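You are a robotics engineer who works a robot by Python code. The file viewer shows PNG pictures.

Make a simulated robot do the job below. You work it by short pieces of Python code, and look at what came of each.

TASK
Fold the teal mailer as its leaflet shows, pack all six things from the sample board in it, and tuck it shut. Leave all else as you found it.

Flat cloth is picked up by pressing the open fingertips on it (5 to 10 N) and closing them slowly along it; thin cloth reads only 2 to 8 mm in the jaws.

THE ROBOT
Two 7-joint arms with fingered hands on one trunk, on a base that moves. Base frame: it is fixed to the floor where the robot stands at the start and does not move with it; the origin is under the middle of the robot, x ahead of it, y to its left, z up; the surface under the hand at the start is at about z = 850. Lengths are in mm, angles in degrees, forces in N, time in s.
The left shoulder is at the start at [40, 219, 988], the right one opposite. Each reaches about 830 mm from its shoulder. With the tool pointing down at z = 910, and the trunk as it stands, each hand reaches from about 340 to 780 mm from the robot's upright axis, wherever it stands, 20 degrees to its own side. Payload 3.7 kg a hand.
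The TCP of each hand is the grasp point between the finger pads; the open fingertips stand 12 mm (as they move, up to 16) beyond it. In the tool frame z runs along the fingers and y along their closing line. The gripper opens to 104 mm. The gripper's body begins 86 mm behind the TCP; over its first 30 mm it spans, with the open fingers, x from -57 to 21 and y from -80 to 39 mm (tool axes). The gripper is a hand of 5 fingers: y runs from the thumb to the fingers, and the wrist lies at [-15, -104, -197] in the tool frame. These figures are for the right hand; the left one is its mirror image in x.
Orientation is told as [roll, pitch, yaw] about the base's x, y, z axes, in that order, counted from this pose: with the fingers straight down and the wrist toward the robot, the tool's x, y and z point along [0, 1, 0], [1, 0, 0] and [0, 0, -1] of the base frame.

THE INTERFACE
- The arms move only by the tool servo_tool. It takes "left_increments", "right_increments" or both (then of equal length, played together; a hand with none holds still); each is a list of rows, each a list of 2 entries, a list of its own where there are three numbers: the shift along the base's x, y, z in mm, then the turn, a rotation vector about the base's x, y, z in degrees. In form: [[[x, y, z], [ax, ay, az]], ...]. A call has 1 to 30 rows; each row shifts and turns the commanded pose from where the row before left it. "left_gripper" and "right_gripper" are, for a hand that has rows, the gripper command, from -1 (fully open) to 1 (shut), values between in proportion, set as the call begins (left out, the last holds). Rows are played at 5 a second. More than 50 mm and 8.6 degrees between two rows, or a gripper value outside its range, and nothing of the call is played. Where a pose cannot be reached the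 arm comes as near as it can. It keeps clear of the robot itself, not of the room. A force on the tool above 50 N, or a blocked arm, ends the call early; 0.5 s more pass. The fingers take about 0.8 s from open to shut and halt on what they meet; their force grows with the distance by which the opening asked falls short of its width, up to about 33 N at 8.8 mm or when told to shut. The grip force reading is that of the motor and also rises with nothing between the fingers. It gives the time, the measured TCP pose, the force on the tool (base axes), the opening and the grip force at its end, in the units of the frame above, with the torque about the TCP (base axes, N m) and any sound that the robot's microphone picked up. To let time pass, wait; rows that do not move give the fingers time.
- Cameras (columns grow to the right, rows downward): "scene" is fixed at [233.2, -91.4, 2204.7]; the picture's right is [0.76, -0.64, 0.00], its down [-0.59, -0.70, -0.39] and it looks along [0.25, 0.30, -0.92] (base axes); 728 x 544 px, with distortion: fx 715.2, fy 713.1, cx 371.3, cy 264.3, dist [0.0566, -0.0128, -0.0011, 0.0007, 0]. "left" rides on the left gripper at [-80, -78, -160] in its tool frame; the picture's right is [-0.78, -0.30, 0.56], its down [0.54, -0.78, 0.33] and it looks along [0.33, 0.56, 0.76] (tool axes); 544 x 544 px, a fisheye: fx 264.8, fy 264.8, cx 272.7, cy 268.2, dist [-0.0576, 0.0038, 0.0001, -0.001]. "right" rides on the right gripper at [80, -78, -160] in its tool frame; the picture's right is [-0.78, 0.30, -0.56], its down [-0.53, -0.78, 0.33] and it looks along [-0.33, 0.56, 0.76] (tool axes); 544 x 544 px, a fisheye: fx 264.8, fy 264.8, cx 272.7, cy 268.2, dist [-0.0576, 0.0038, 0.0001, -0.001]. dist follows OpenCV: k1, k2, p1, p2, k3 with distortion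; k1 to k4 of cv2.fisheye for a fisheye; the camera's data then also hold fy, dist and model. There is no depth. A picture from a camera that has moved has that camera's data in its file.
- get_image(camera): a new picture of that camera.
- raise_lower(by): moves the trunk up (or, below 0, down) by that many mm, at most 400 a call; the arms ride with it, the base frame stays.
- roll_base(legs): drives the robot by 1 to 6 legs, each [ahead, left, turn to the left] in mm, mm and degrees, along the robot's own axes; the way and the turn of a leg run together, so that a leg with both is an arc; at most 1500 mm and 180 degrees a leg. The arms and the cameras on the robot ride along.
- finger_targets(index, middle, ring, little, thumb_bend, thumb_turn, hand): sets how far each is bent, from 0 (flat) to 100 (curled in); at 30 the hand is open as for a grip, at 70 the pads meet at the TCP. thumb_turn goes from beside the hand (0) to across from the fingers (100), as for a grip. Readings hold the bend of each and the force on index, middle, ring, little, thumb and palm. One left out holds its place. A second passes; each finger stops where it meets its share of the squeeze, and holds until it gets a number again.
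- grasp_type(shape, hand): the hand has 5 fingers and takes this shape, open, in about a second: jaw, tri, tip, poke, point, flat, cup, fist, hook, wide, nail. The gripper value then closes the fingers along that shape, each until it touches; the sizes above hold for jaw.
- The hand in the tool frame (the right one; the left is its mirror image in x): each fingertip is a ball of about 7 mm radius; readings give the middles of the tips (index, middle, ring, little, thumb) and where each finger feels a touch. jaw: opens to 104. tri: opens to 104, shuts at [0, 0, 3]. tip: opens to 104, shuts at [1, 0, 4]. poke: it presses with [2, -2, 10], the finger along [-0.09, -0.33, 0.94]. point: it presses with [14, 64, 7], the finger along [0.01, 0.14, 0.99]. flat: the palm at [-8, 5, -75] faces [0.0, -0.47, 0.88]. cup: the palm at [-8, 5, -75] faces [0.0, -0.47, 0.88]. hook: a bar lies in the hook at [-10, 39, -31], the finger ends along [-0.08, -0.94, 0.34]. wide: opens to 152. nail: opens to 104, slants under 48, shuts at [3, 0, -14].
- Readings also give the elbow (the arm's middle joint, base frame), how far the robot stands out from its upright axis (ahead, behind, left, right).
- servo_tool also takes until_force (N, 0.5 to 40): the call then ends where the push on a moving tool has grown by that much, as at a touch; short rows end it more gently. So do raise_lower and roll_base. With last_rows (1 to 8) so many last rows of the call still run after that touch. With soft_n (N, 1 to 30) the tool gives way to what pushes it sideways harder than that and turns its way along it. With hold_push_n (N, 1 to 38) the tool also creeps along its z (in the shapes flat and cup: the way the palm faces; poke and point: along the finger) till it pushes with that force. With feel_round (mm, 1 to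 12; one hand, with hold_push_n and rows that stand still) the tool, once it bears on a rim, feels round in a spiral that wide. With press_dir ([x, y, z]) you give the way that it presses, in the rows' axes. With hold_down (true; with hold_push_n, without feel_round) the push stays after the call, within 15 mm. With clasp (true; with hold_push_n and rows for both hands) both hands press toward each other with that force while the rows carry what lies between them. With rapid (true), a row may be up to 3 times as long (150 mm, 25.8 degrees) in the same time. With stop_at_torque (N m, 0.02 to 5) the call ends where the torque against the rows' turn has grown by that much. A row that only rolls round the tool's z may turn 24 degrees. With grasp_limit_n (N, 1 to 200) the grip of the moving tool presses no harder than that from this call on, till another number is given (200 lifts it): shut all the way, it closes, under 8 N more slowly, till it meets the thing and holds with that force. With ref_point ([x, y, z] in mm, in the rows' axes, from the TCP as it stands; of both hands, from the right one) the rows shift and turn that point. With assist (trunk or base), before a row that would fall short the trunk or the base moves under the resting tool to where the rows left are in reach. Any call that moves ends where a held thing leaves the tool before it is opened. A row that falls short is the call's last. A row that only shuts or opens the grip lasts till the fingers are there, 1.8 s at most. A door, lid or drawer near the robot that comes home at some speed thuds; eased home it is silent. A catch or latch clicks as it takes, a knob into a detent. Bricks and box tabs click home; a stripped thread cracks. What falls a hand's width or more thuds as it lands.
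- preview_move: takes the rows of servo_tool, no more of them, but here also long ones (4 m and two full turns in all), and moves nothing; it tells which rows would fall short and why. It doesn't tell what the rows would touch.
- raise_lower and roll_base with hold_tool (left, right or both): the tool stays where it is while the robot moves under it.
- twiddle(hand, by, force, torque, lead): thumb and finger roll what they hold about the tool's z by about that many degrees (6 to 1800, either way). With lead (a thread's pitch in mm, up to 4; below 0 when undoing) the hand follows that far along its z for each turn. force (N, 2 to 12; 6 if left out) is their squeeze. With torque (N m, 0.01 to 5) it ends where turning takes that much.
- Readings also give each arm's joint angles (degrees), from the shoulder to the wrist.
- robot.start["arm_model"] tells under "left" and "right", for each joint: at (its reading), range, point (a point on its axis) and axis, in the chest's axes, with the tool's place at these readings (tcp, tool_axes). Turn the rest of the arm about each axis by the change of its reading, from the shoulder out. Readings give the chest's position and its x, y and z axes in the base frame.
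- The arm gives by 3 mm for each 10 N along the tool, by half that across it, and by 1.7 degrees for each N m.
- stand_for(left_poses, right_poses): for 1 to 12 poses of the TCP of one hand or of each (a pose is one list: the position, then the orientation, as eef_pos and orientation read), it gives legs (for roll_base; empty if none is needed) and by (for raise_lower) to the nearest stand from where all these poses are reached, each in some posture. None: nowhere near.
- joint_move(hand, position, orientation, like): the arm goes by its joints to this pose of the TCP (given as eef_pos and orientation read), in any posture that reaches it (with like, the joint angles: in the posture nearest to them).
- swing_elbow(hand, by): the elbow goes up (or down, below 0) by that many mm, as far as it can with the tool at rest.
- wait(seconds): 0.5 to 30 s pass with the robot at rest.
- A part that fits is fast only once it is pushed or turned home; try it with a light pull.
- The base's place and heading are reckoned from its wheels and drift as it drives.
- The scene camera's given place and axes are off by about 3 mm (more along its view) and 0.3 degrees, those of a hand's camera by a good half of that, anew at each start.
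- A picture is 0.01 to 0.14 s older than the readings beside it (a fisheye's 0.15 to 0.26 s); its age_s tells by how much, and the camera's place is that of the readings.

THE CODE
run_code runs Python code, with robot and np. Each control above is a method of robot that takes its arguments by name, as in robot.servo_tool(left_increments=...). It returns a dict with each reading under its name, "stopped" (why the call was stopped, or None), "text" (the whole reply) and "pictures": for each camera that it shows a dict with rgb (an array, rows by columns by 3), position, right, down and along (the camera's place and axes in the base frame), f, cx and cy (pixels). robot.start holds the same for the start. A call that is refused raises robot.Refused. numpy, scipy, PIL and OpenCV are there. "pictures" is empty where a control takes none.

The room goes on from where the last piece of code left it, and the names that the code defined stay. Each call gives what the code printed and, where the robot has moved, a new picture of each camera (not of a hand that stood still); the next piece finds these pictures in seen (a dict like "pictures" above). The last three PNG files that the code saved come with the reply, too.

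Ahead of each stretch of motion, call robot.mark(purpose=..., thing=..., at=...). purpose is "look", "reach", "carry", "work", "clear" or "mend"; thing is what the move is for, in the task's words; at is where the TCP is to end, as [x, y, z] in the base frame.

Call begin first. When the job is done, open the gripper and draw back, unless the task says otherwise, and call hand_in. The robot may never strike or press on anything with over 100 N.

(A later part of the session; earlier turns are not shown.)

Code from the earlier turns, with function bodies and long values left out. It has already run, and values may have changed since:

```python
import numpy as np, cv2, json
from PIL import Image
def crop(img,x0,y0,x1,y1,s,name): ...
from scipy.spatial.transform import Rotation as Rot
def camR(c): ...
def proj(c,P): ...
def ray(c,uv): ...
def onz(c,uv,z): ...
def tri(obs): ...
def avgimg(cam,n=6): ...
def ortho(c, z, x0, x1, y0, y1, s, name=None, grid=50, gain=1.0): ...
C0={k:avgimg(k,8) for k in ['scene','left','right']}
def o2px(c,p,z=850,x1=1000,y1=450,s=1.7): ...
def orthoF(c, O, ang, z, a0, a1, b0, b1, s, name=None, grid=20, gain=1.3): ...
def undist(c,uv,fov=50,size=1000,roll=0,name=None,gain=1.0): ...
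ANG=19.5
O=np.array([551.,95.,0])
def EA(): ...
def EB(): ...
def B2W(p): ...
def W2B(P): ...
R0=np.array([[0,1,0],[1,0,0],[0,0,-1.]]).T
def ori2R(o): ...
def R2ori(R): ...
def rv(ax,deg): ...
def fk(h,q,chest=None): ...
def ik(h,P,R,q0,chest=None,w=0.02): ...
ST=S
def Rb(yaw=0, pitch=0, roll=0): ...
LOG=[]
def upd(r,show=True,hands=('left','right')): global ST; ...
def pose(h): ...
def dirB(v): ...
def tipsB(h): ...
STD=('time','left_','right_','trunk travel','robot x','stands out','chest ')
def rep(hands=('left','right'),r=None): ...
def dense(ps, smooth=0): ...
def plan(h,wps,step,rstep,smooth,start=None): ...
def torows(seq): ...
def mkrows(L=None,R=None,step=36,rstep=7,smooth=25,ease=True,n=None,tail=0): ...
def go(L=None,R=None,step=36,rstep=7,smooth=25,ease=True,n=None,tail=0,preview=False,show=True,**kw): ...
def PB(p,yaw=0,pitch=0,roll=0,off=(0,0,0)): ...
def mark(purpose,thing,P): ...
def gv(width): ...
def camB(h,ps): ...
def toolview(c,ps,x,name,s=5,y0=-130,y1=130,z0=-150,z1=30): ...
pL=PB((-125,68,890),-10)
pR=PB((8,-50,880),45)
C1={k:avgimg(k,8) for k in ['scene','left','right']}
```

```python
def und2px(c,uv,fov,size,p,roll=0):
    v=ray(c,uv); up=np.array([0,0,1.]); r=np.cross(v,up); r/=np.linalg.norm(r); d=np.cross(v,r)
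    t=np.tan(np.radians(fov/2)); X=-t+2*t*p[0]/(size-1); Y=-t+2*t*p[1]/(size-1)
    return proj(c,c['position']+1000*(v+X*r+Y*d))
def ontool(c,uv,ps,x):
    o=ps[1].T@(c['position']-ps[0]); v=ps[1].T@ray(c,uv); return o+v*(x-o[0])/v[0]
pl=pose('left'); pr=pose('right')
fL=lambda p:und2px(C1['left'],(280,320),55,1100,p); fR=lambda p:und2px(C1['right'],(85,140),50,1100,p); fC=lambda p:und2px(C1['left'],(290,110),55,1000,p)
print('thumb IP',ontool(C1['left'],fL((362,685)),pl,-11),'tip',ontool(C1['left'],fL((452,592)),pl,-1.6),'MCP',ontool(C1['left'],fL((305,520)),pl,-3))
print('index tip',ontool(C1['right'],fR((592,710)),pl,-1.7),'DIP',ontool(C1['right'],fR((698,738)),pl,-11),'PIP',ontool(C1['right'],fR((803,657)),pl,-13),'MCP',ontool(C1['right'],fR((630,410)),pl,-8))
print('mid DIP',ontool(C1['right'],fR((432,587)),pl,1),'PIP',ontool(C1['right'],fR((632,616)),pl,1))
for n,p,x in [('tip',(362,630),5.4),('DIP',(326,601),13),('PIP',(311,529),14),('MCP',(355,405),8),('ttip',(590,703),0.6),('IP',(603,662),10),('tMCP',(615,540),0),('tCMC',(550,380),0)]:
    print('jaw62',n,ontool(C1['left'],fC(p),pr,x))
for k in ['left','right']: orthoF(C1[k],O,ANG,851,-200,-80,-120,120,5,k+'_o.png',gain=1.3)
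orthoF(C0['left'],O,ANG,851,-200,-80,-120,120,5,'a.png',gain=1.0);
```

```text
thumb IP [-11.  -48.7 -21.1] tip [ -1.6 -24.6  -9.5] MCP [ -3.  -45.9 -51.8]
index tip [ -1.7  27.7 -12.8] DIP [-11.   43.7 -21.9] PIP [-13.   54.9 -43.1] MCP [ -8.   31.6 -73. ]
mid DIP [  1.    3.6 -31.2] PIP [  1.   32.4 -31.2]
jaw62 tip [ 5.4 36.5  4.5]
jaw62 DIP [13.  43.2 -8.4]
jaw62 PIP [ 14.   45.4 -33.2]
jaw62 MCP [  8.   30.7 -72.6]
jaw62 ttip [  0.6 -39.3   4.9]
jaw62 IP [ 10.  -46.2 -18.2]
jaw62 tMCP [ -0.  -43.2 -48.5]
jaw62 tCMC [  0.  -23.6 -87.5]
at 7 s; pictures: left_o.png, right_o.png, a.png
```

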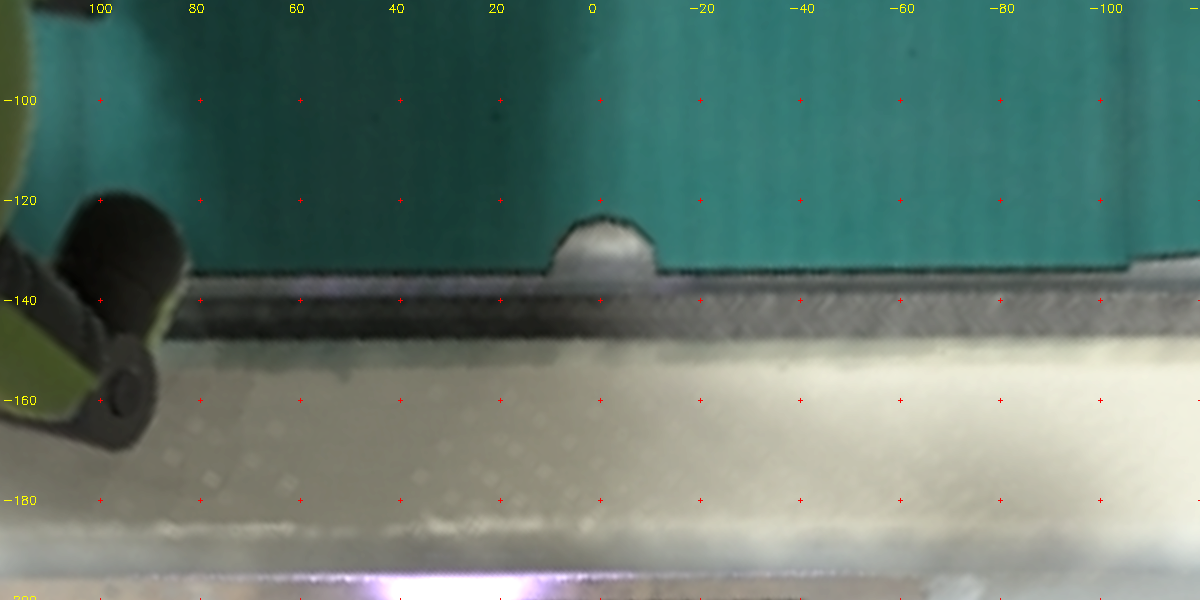

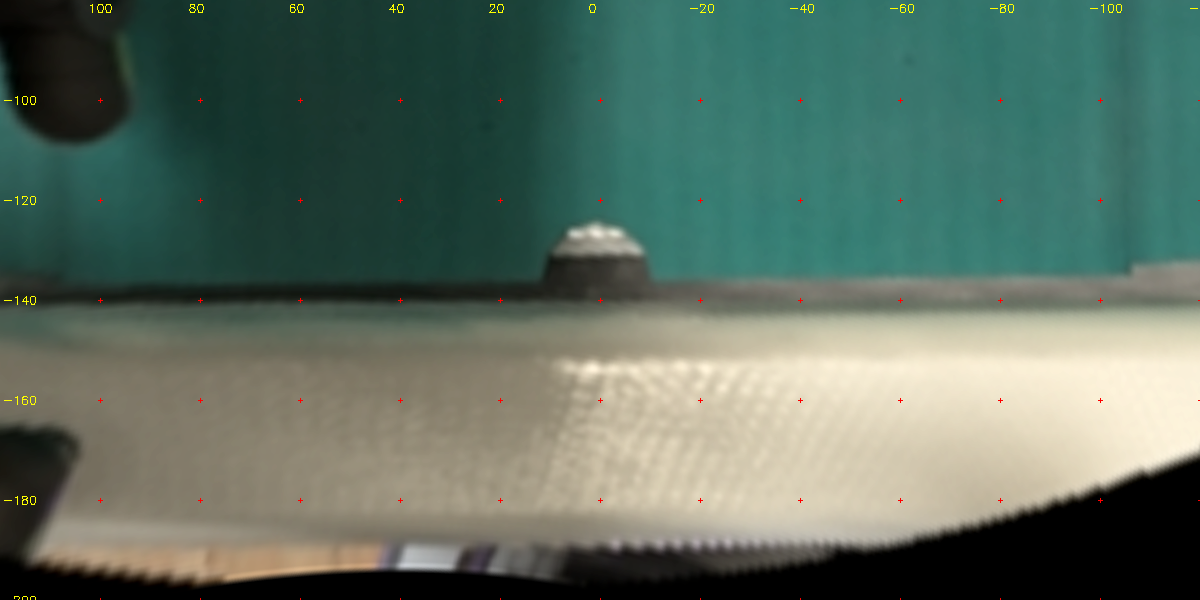

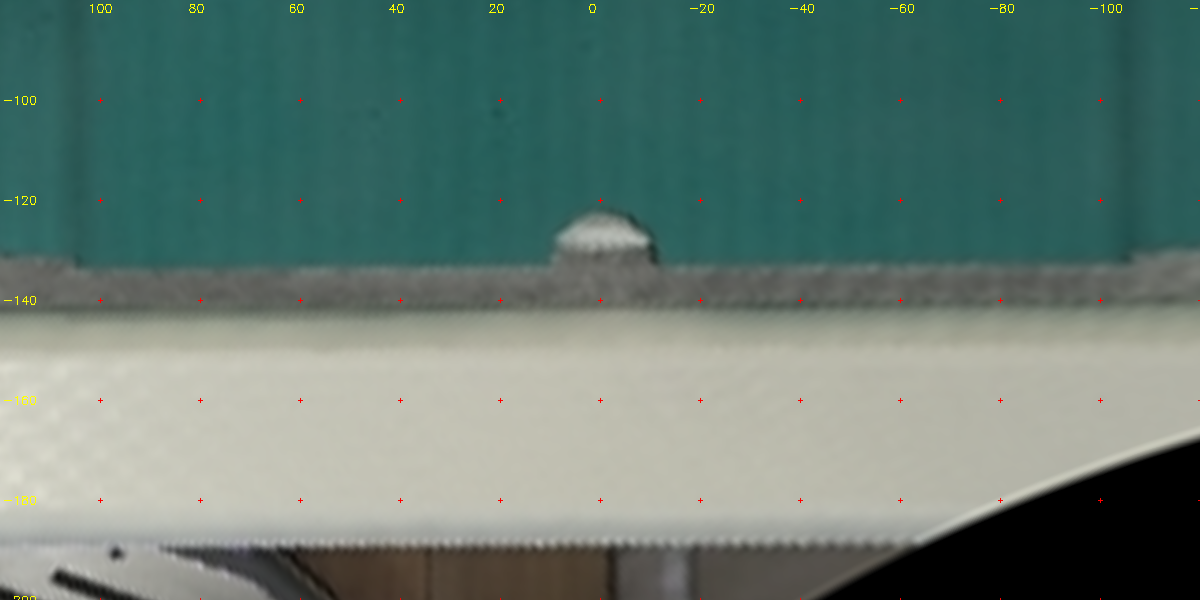

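```python
mark('reach','teal mailer',PB((8,-50,862),45))
upd(robot.finger_targets(index=95,hand='left'),False)
print(ST['left_fingertips'],ST['left_bend'])
TH=np.array(ST['left_fingertips'][4])
pL=PB((-146,70,866),-10,5,off=TH); pR=PB((8,-50,868),45)
go([pL],[pR],step=20)
print(tipsB('left')[4],tipsB('right'))
r=upd(robot.servo_tool(right_increments=[[[0,0,-2],[0,0,0]]]*6,until_force=3),hands=['right'])
print(tipsB('right'))
r=upd(robot.servo_tool(right_increments=[[[0,0,0],[0,0,0]]]*4,hold_push_n=12,hold_down=True),hands=['right'])
print(tipsB('right'))
```

```text
[[-4.9, -6.5, -34.6], [9.3, -3.5, -47.5], [25.2, -6.3, -56.3], [36.4, -8.7, -62.3], [-1.6, -27.6, -14.2]] [87.0, 93.0, 95.0, 96.0, 43.0, 100.0]
t 9.6 stopped: None
   | left joints allow a turn about the tool's z of: [250.0, -80.0]
   | right joints allow a turn about the tool's z of: [110.0, -40.0]
  left tcpB [-119.5   64.8  850.4] rpyB [ 0.3  5.4 -9.9] F [-0.3 -0.6 -0.3] w 23.2 ff [0.1, 0.1, 0.1, 0.1, 0.1, 0.1] elbowB [-158.9  379.9 1000.3]
  right tcpB [  6.1 -50.  865.7] rpyB [ 0.2  0.2 45.2] F [-0.7  1.  -0.4] w 62.2 ff [0.0, 0.0, 0.0, 0.0, 0.0, 0.0] elbowB [-322.4 -225.4  973.9]
[-145.6   67.7  867.1] [[ 29.2 -19.  862.2]
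 [ 41.9 -30.6 861.4]
 [ 52.9 -41.7 865.9]
 [ 65.7 -51.5 877.3]
 [-22.3 -77.7 862. ]]
t 10.8 stopped: stopped in row 4 (right hand): the force on the tool changed by as much as was asked; the commanded pose now lies on the row's line, as far along as the tool got
   | right_touch: [-, [-9.1, 37.7, 11.4], -, -, -]
   | right joints allow a turn about the tool's z of: [110.0, -40.0]
   | stopped in row 4 (right hand): the force on the tool changed by as much as was asked; the commanded pose now lies on the row's line, as far along as the tool got
  right tcpB [  8.  -50.3 864.5] rpyB [ 0.3  0.1 45.2] F [ 0.3 -0.1 -0.1] w 61.3 ff [0.0, 0.9, 0.0, 0.0, 0.0, 0.0] elbowB [-323.8 -222.3  972.7]
[[ 30.9 -19.1 861.2]
 [ 43.  -31.2 860.3]
 [ 54.8 -42.  864.7]
 [ 67.6 -51.9 876.1]
 [-20.4 -78.  860.8]]
t 11.8 stopped: None
   | left_mean force: [-0.14, -0.06, -0.13]
   | right_mean force: [0.33, 0.32, 8.02]
   | right_touch: [-, [-9.0, 36.9, 11.9], -, -, [3.8, -44.6, 10.1]]
   | right joints allow a turn about the tool's z of: [110.0, -40.0]
  right tcpB [  7.6 -50.  864.2] rpyB [-0.2 -0.5 45.2] F [-0.1  0.  11.5] w 61.6 ff [0.2, 6.1, 0.0, 0.0, 5.3, 0.0] elbowB [-322.9 -226.4  968.9]
[[ 31.1 -18.2 860.1]
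 [ 42.8 -30.9 860.5]
 [ 54.5 -41.7 865. ]
 [ 67.1 -51.6 876.6]
 [-20.7 -77.7 860.1]]
at 12 s; pictures: scene, right, left
```

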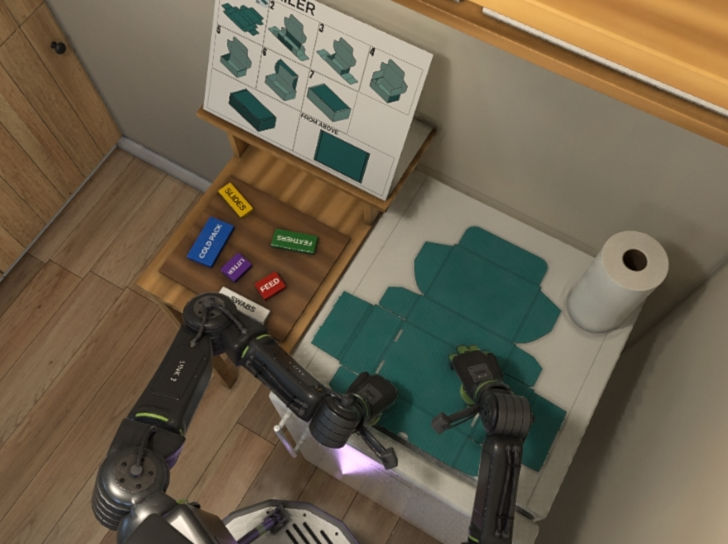

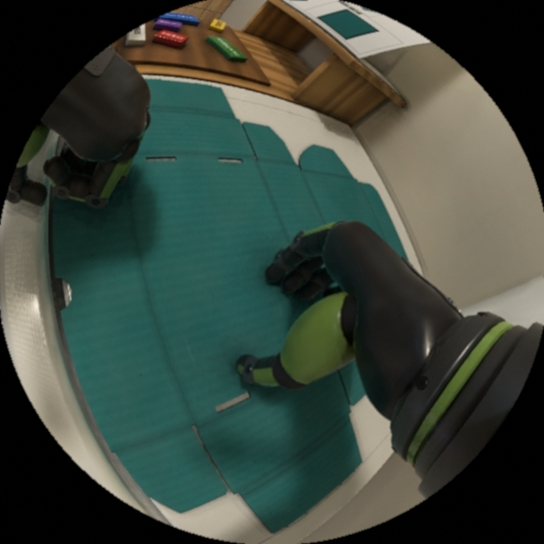

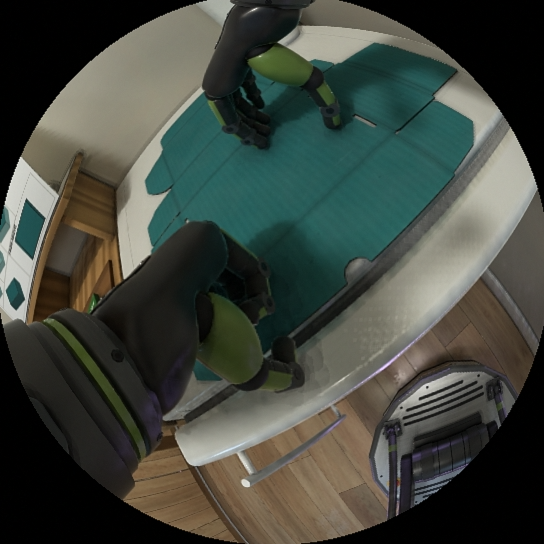

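```python
C2={k:avgimg(k,6) for k in ['left','right']}
undist(C2['right'],(65,175),40,1000,name='a.png',gain=2.5)
undist(C2['left'],(270,330),45,1000,name='b.png',gain=2.2)
```

```text
at 12 s; pictures: a.png, b.png
```

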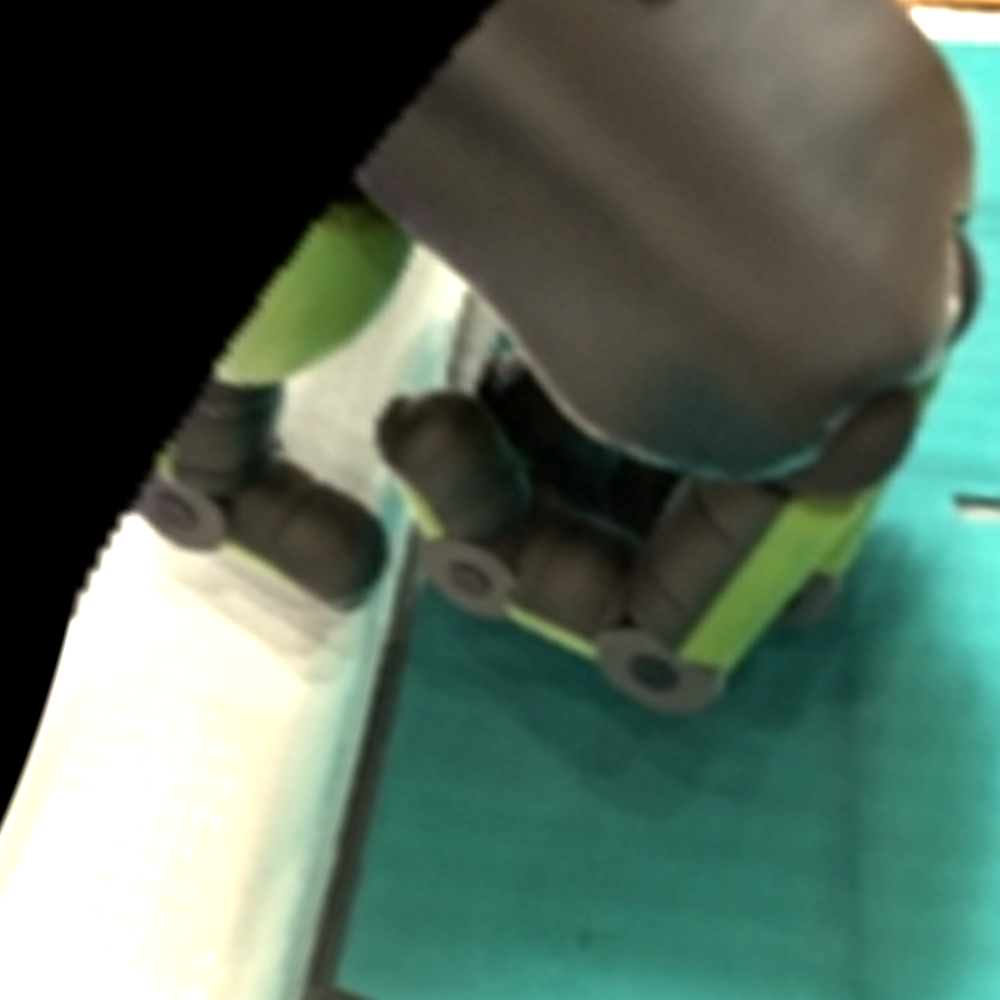

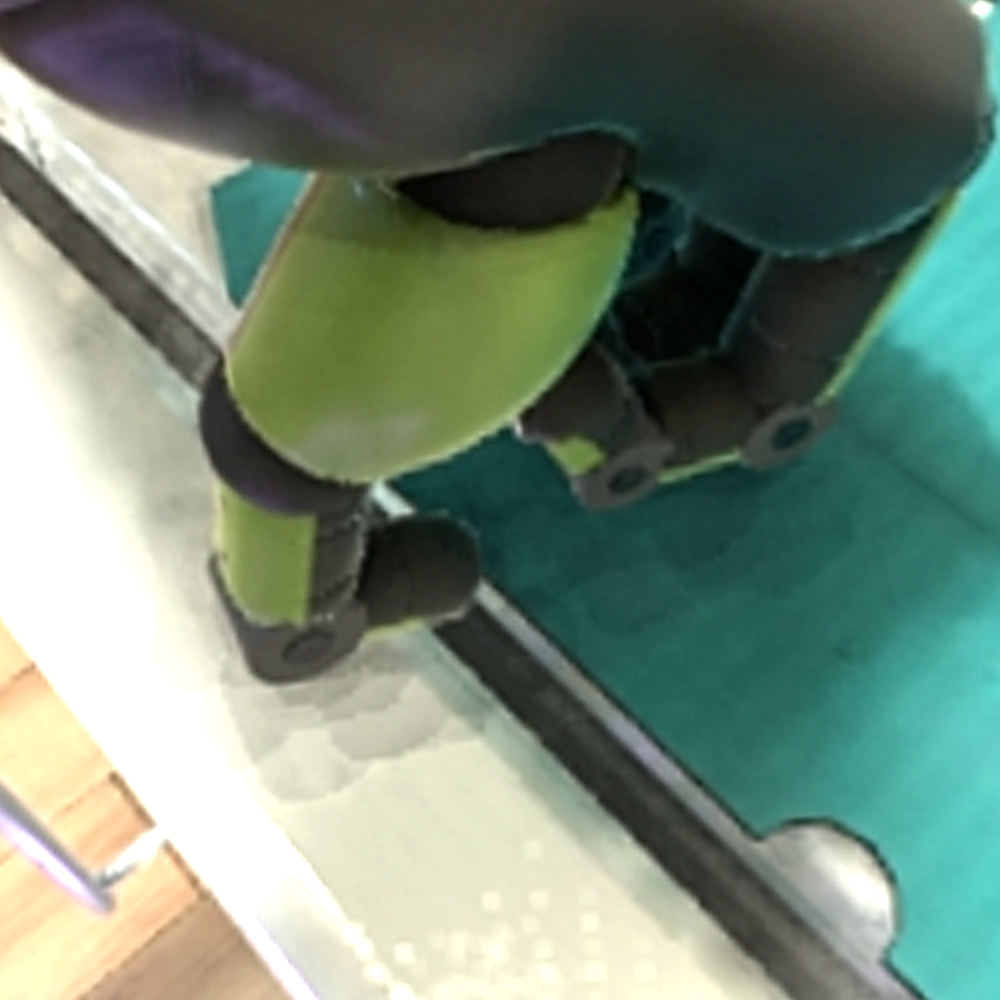

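```python
pl=pose('left')
fR=lambda p:und2px(C2['right'],(65,175),40,1000,p); fL=lambda p:und2px(C2['left'],(270,330),45,1000,p)
for n,a,b in [('PIP',(655,671),(793,434)),('DIP',(468,576),(627,479)),('IP',(178,512),(308,646)),('ball',(340,560),(432,565))]:
    P,e=tri([(C2['right'],fR(a)),(C2['left'],fL(b))]); print(n,pl[1].T@(P-pl[0]),W2B(P),e)
```

```text
PIP [-20.2  20.3 -35.8] [-100.4   40.7  884.5] [array([-1.,  3.]), array([-2.8,  0.3])]
DIP [-15.8  -4.7 -36.6] [-124.1   49.3  887.6] [array([-0.9,  2.8]), array([-2.9,  0.4])]
IP [ -9.6 -48.2 -21.1] [-167.1   63.2  876.2] [array([-0.7,  2.3]), array([-2.6,  0.4])]
ball [ -4.2 -26.1 -14.9] [-145.    64.9  868.1] [array([-0.4,  1.4]), array([-1.5,  0.2])]
at 12 s; pictures: none, as the robot has not moved
```

```python
def rowsB(d,n,rot=(0,0,0)):
    v=d[0]*EA()+d[1]*EB()+np.array([0,0,d[2]]); w=rot[0]*EA()+rot[1]*EB()+np.array([0,0,rot[2]])
    return [[[float(x) for x in v/n],[float(x) for x in w/n]]]*n
def dW(d): return [float(x) for x in d[0]*EA()+d[1]*EB()+np.array([0,0,d[2]])]
mark('reach','front wall of the mailer',PB((-141,68,851),-10,5,off=TH))
r=upd(robot.servo_tool(left_increments=rowsB((1,0,-9),2)+rowsB((1,0,-10),6),until_force=2),hands=['left'])
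print(tipsB('left')[4])
```

```text
t 13.8 stopped: stopped in row 7 (left hand): the force on the tool changed by as much as was asked; the commanded pose now lies on the row's line, as far along as the tool got
   | left_touch: [-, -, -, -, [0.3, -27.3, -7.3]]
   | right_touch: [[9.9, 30.4, 11.1], [-8.9, 32.5, 10.9], -, -, [5.3, -24.2, 11.3]]
   | left joints allow a turn about the tool's z of: [250.0, -80.0]
   | stopped in row 7 (left hand): the force on the tool changed by as much as was asked; the commanded pose now lies on the row's line, as far along as the tool got
  left tcpB [-118.    64.4  837.8] rpyB [ 0.3  5.3 -9.9] F [0.6 0.4 1.4] w 23.1 ff [0.0, 0.0, 0.0, 0.0, 1.0, 0.1] elbowB [-162.1  381.1  991.9]
[-144.    67.2  854.5]
at 14 s; pictures: scene, right, left
```

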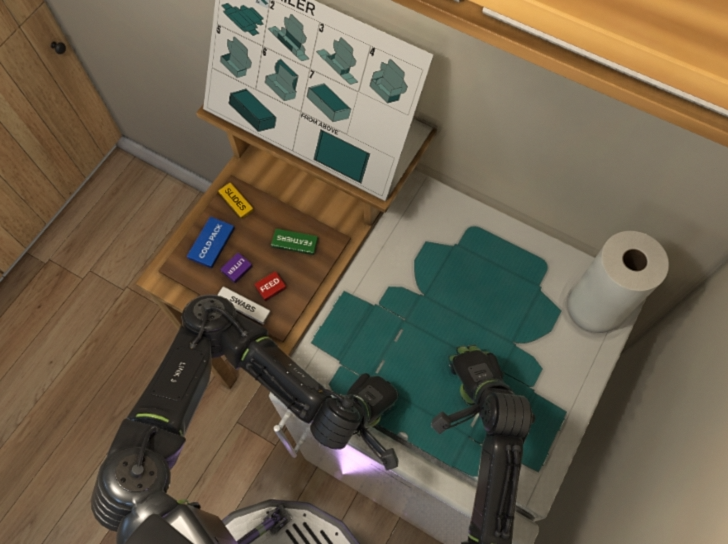

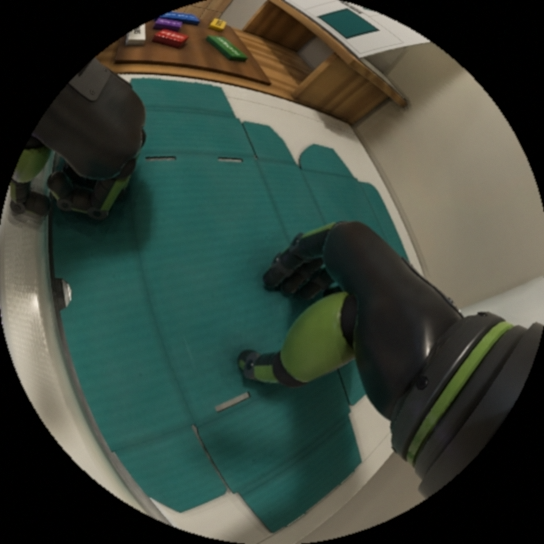

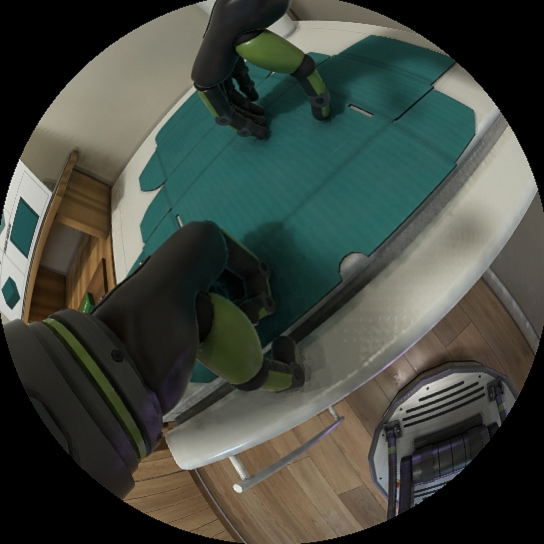

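```python
rep(['right']); print(ST['right_fingertips'],ST['right_bend'])
mark('work','front wall of the mailer',PB((-140,67,854.5),-10,5,off=TH))
r=upd(robot.servo_tool(left_increments=rowsB((6,0,0),6),until_force=2.5))
print(tipsB('left')[4]); print(ST['right_fingertips'])
c=avgimg('left',4); undist(c,(280,340),40,900,name='b.png',gain=2.2)
c=avgimg('right',4); undist(c,(50,200),40,900,name='a.png',gain=2.2)
```

```text
t 13.8 stopped: stopped in row 7 (left hand): the force on the tool changed by as much as was asked; the commanded pose now lies on the row's line, as far along as the tool got
   | left_touch: [-, -, -, -, [0.3, -27.3, -7.3]]
   | right_touch: [[9.9, 30.4, 11.1], [-8.9, 32.5, 10.9], -, -, [5.3, -24.2, 11.3]]
   | left joints allow a turn about the tool's z of: [250.0, -80.0]
   | stopped in row 7 (left hand): the force on the tool changed by as much as was asked; the commanded pose now lies on the row's line, as far along as the tool got
  right tcpB [  6.9 -49.9 863.9] rpyB [ 0.  -0.2 45.2] F [ 0.7 -0.5  9.8] w 45.9 ff [6.3, 1.2, 0.0, 0.0, 2.8, 0.1] elbowB [-321.2 -223.6  970.8]
[[6.2, 29.1, 3.2], [-10.9, 32.9, 2.9], [-27.4, 38.9, -0.4], [-43.3, 40.9, -11.9], [0.5, -21.8, 1.3]] [54.0, 51.0, 46.0, 46.0, 56.0, 100.0]
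t 15.6 stopped: stopped in row 6 (left hand): the force on the tool changed by as much as was asked; the commanded pose now lies on the row's line, as far along as the tool got
   | left_touch: [-, -, -, -, [-0.4, -22.9, -13.8]]
   | right_touch: [[10.1, 39.6, 11.6], [-9.1, 36.2, 12.0], -, -, [4.3, -35.1, 10.6]]
   | left joints allow a turn about the tool's z of: [250.0, -80.0]
   | stopped in row 6 (left hand): the force on the tool changed by as much as was asked; the commanded pose now lies on the row's line, as far along as the tool got
  left tcpB [-114.4   64.3  836.3] rpyB [  0.1   5.1 -10. ] F [-0.6  0.6  0.7] w 23.9 ff [0.0, 0.0, 0.0, 0.0, 1.9, 0.1] elbowB [-162.2  377.5  993.2]
  right tcpB [  6.8 -48.7 865.3] rpyB [ 0.1 -0.5 45.3] F [ 1.1  1.3 13.1] w 55.5 ff [3.6, 1.6, 0.1, 0.0, 8.0, 0.0] elbowB [-321.3 -224.6  973.5]
[-141.8   67.9  853.8]
[[6.5, 37.1, 4.3], [-11.1, 35.9, 3.9], [-27.4, 38.9, -0.4], [-43.3, 40.9, -11.9], [0.0, -32.5, 3.0]]
at 16 s; pictures: scene, right, left, b.png, a.png
```

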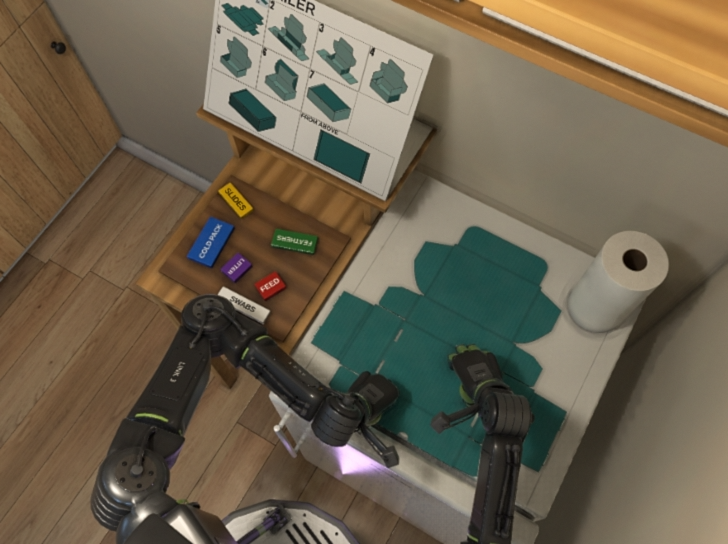

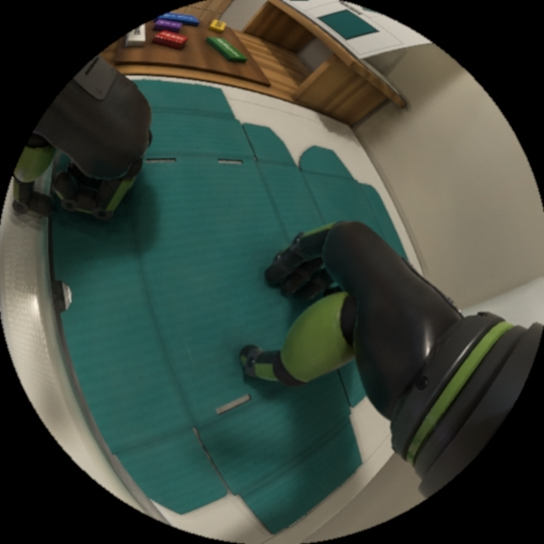

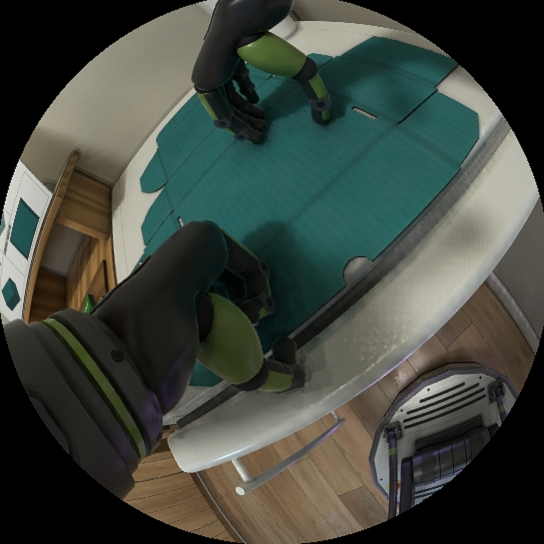

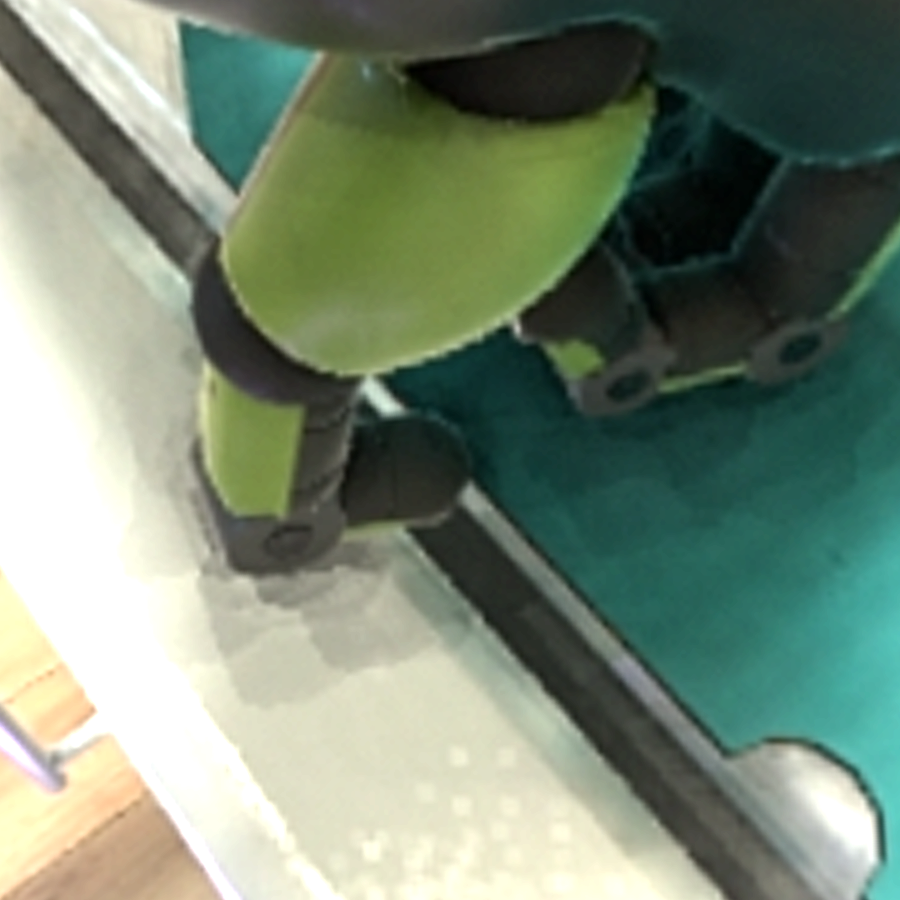

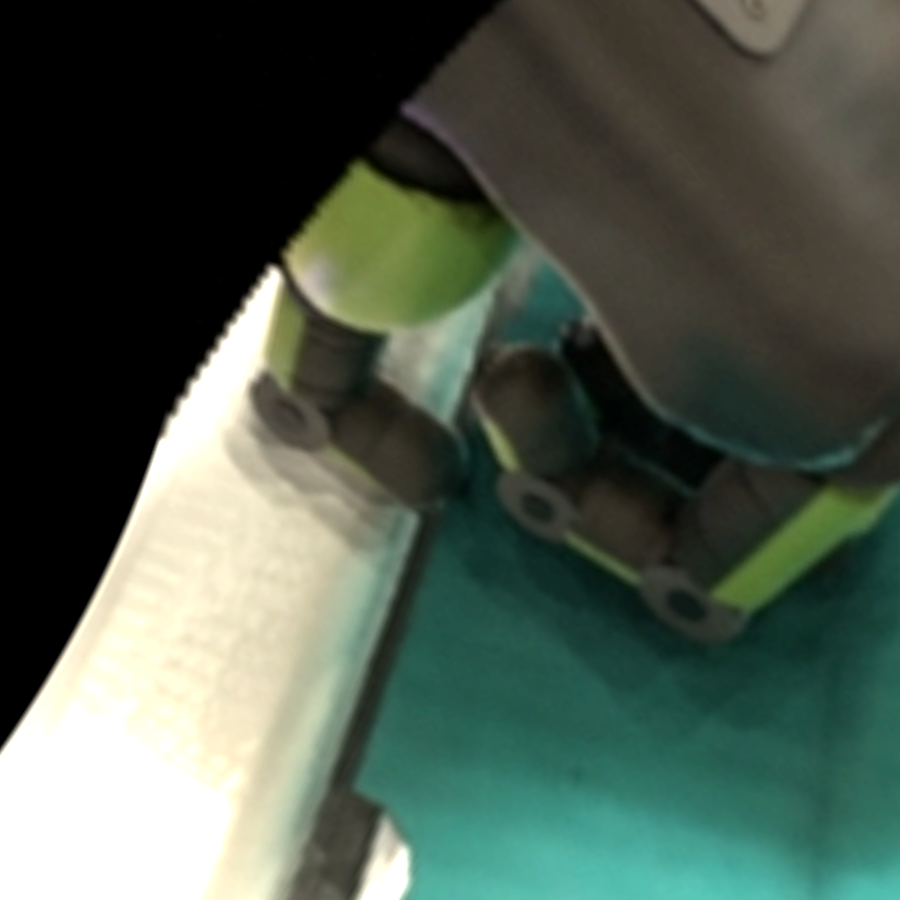

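```python
def arcrows(pts):
    pts=np.array(pts,float); return [[dW(b-a),[0,0,0]] for a,b in zip(pts,pts[1:])]
ths=np.radians([0,0,2,5,9,14,20,26,32,38,44,50,56,62,68,72])
pts=[(-70-64.3*np.cos(t),0,64.3*np.sin(t)) for t in ths]
mark('work','front wall of the mailer',PB((-97,68,915),-10,5,off=TH))
r=upd(robot.servo_tool(left_increments=arcrows(pts),hold_push_n=2.5,press_dir=dW((1,0,0))))
print(tipsB('left')[4]); print(ST['right_fingertips'])
```

```text
t 18.9 stopped: None
   | right_touch: [[10.0, 38.4, 11.3], [-8.9, 35.6, 11.9], -, -, [3.8, -37.1, 11.7]]
   | left joints allow a turn about the tool's z of: [230.0, -120.0]
  left tcpB [-72.2  64.3 897.9] rpyB [-0.   5.3 -9.8] F [-0.2  0.3 -1.1] w 23.3 ff [0.0, 0.1, 0.0, 0.0, 0.0, 0.0] elbowB [-148.1  372.2 1026.8]
  right tcpB [  7.  -48.8 865.3] rpyB [ 0.1 -0.5 45.3] F [ 0.7  1.1 12. ] w 56.4 ff [3.3, 2.0, 0.0, 0.1, 7.2, 0.1] elbowB [-322.4 -225.3  971.1]
[-99.6  67.4 916. ]
[[6.5, 37.1, 4.3], [-11.2, 35.9, 4.5], [-27.4, 38.9, -0.4], [-43.3, 40.9, -11.9], [0.0, -33.3, 2.9]]
at 19 s; pictures: scene, left
```

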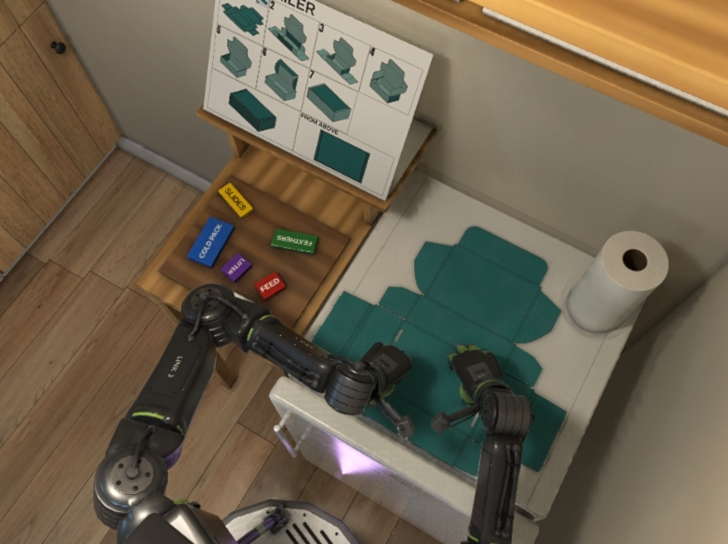

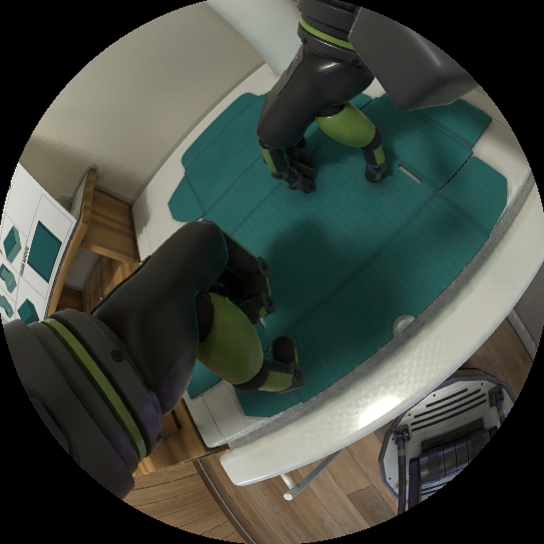

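```python
print(LOG[-1]['text'])
C3={k:avgimg(k,6) for k in ['left','right']}
orthoF(C3['left'],O,ANG,853,-170,150,-260,260,2.6,'a.png',gain=1.6)
orthoF(C3['right'],O,ANG,853,-170,150,-260,260,2.6,'b.png',gain=1.6)
undist(C3['left'],(360,350),50,1000,name='c.png',gain=1.8);
```

```text
time: 18.9
left_eef_pos: [461.5, 131.5, 897.9]
left_orientation: [0.0, 5.3, 9.7]
left_force: [-0.3, 0.2, -1.1]
left_moment: [-0.01, 0.01, 0.0]
left_grip_width: 23.3
left_grip_force: 0.0
left_shape: fingers
left_bend: [95.0, 93.0, 95.0, 96.0, 43.0, 100.0]
left_finger forces: [0.0, 0.1, 0.0, 0.0, 0.0, 0.0]
left_fingertips: [[-4.5, -12.4, -48.4], [9.3, -3.5, -47.5], [25.2, -6.3, -56.3], [36.4, -8.7, -62.3], [-1.6, -29.1, -15.5]]
left_joint angles: [67.5, 37.7, -66.3, 118.9, 46.1, -101.7, 77.2]
left_elbow: [287.2, 396.4, 1026.8]
right_eef_pos: [573.9, 51.3, 865.3]
right_orientation: [0.1, -0.5, 64.8]
right_force: [0.3, 1.3, 12.0]
right_still pressing with: 12
right_moment: [-0.01, 0.06, -0.02]
right_grip_width: 56.4
right_grip_force: 0.7
right_shape: jaw
right_bend: [47.0, 47.0, 46.0, 46.0, 50.0, 100.0]
right_finger forces: [3.3, 2.0, 0.0, 0.1, 7.2, 0.1]
right_fingertips: [[6.5, 37.1, 4.3], [-11.2, 35.9, 4.5], [-27.4, 38.9, -0.4], [-43.3, 40.9, -11.9], [0.0, -33.3, 2.9]]
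right_touch: [[10.0, 38.4, 11.3], [-8.9, 35.6, 11.9], -, -, [3.8, -37.1, 11.7]]
right_joint angles: [60.0, 3.3, -43.8, 66.4, 56.4, -76.3, -23.1]
right_elbow: [322.3, -225.0, 971.1]
left joints allow a turn about the tool's z of: [230.0, -120.0]
trunk travel left (down, up): [-356.0, 116.0]
robot x, y, heading: [-0.1, -2.0, -0.3]
stands out: [642.0, 371.0, 472.0, 299.0]
chest position: [-0.4, 0.4, 1117.7]
chest axes: [[1.0, 0.0, -0.0011], [0.0, 1.0, -0.0011], [0.0011, 0.0011, 1.0]]
at 19 s; pictures: a.png, b.png, c.png
```

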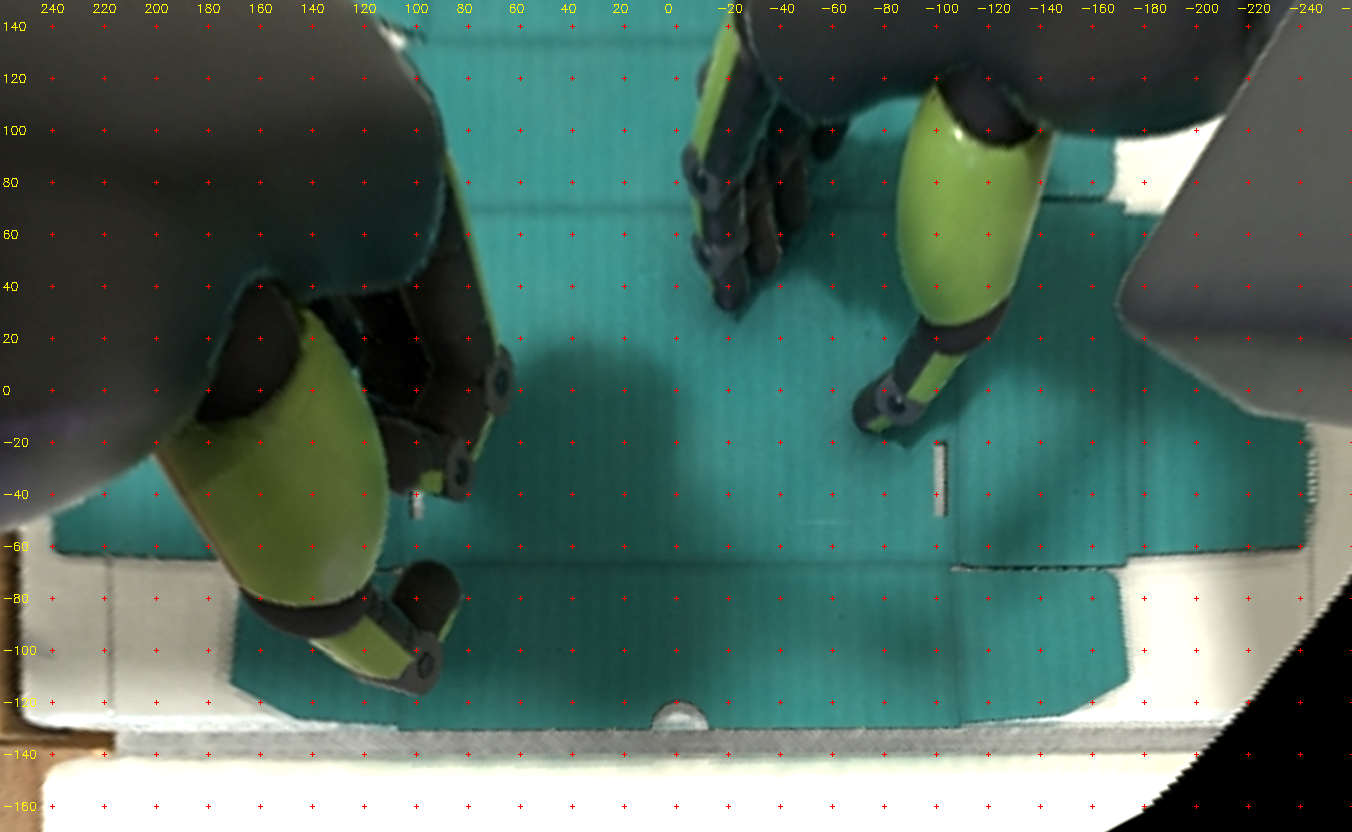

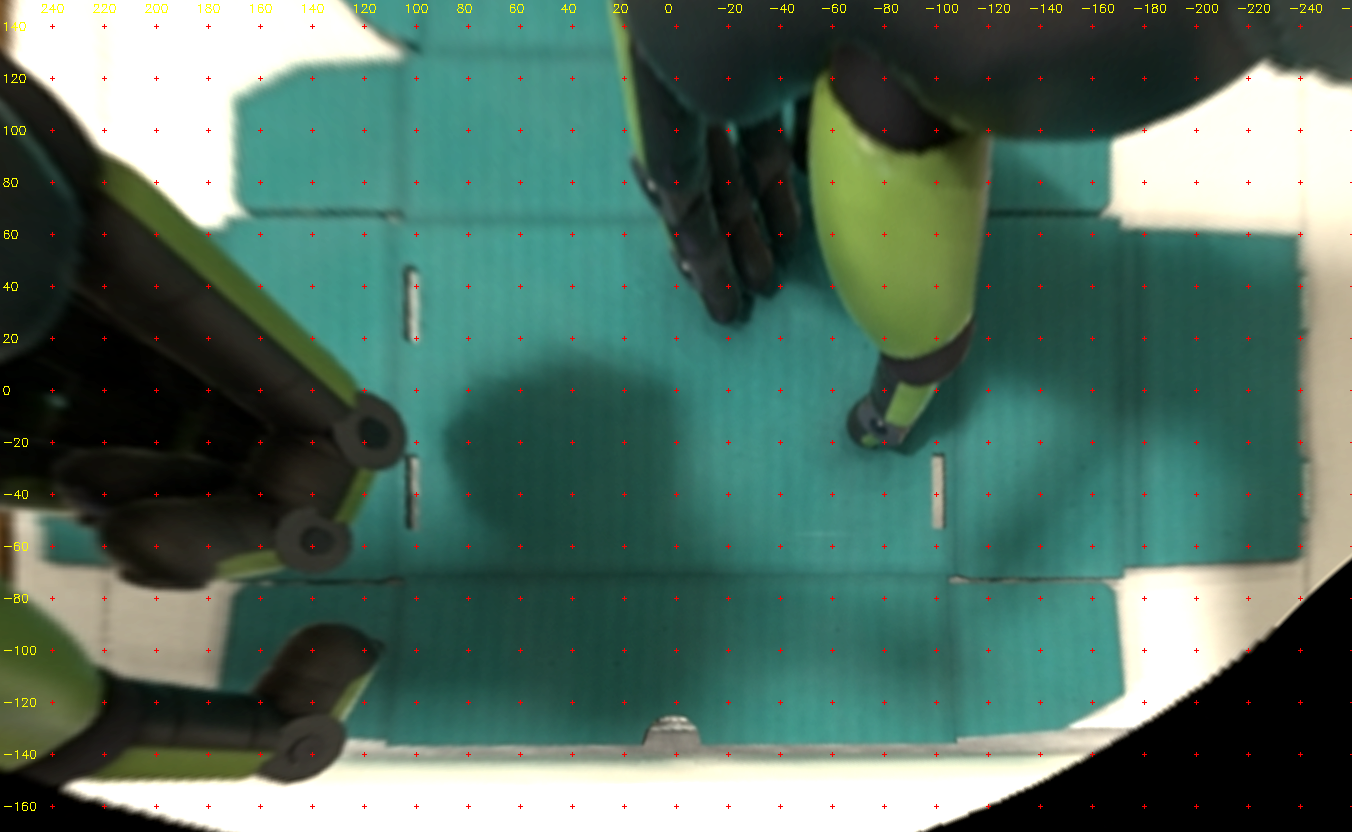

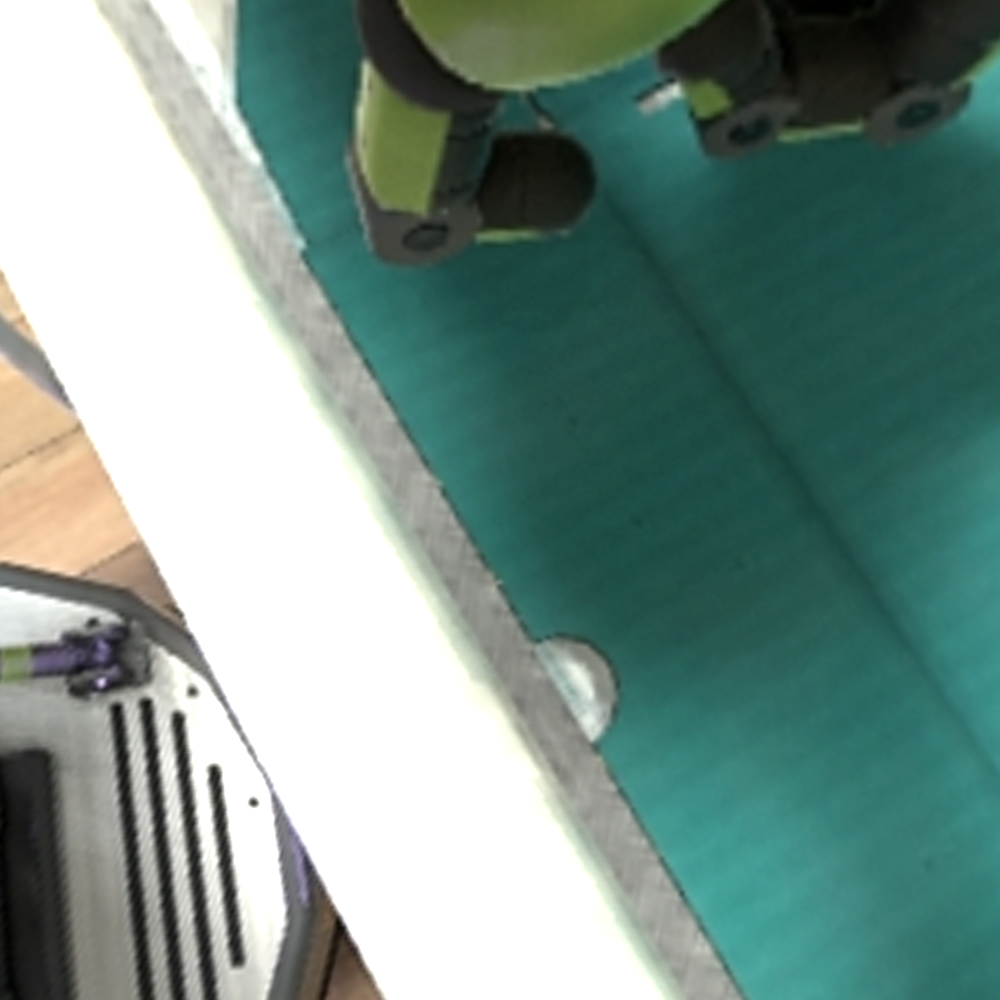

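```python
# model features of the flat blank (a,b)
feats=[(36.5,101),(-36.5,101),(36.5,-101),(-36.5,-101),(-126,0),(243,152),(243,-152),(116,168),(116,-168),(-115,168),(-115,-168),(-70,170),(-70,-170),(70,170),(70,-170),(135,102),(135,-102),(65,-241),(-63,-241),(65,241),(-63,241),(265,95),(265,-95),(322,85),(322,-85)]
views=[('scene',C0['scene']),('left',C0['left']),('right',C0['right']),('scene',C1['scene']),('left',C1['left']),('right',C1['right'])]
def teal(im):
    im=im.astype(np.float32); s=im.sum(2)+1; return np.clip((im[...,1]-im[...,0])/s*4.5,0,1)
def patch(c,f,r=16,s=3):
    return orthoF(c,O,ANG,853,f[0]-r,f[0]+r,f[1]-r,f[1]+r,s,grid=0,gain=1)
rows=[]
for n,c in views:
    rows.append(np.hstack([cv2.resize(patch(c,f),(60,60),interpolation=cv2.INTER_AREA) for f in feats]))
Image.fromarray(np.clip(np.vstack(rows)*1.5,0,255).astype(np.uint8)).save('a.png')
```

```text
at 19 s; pictures: a.png
```

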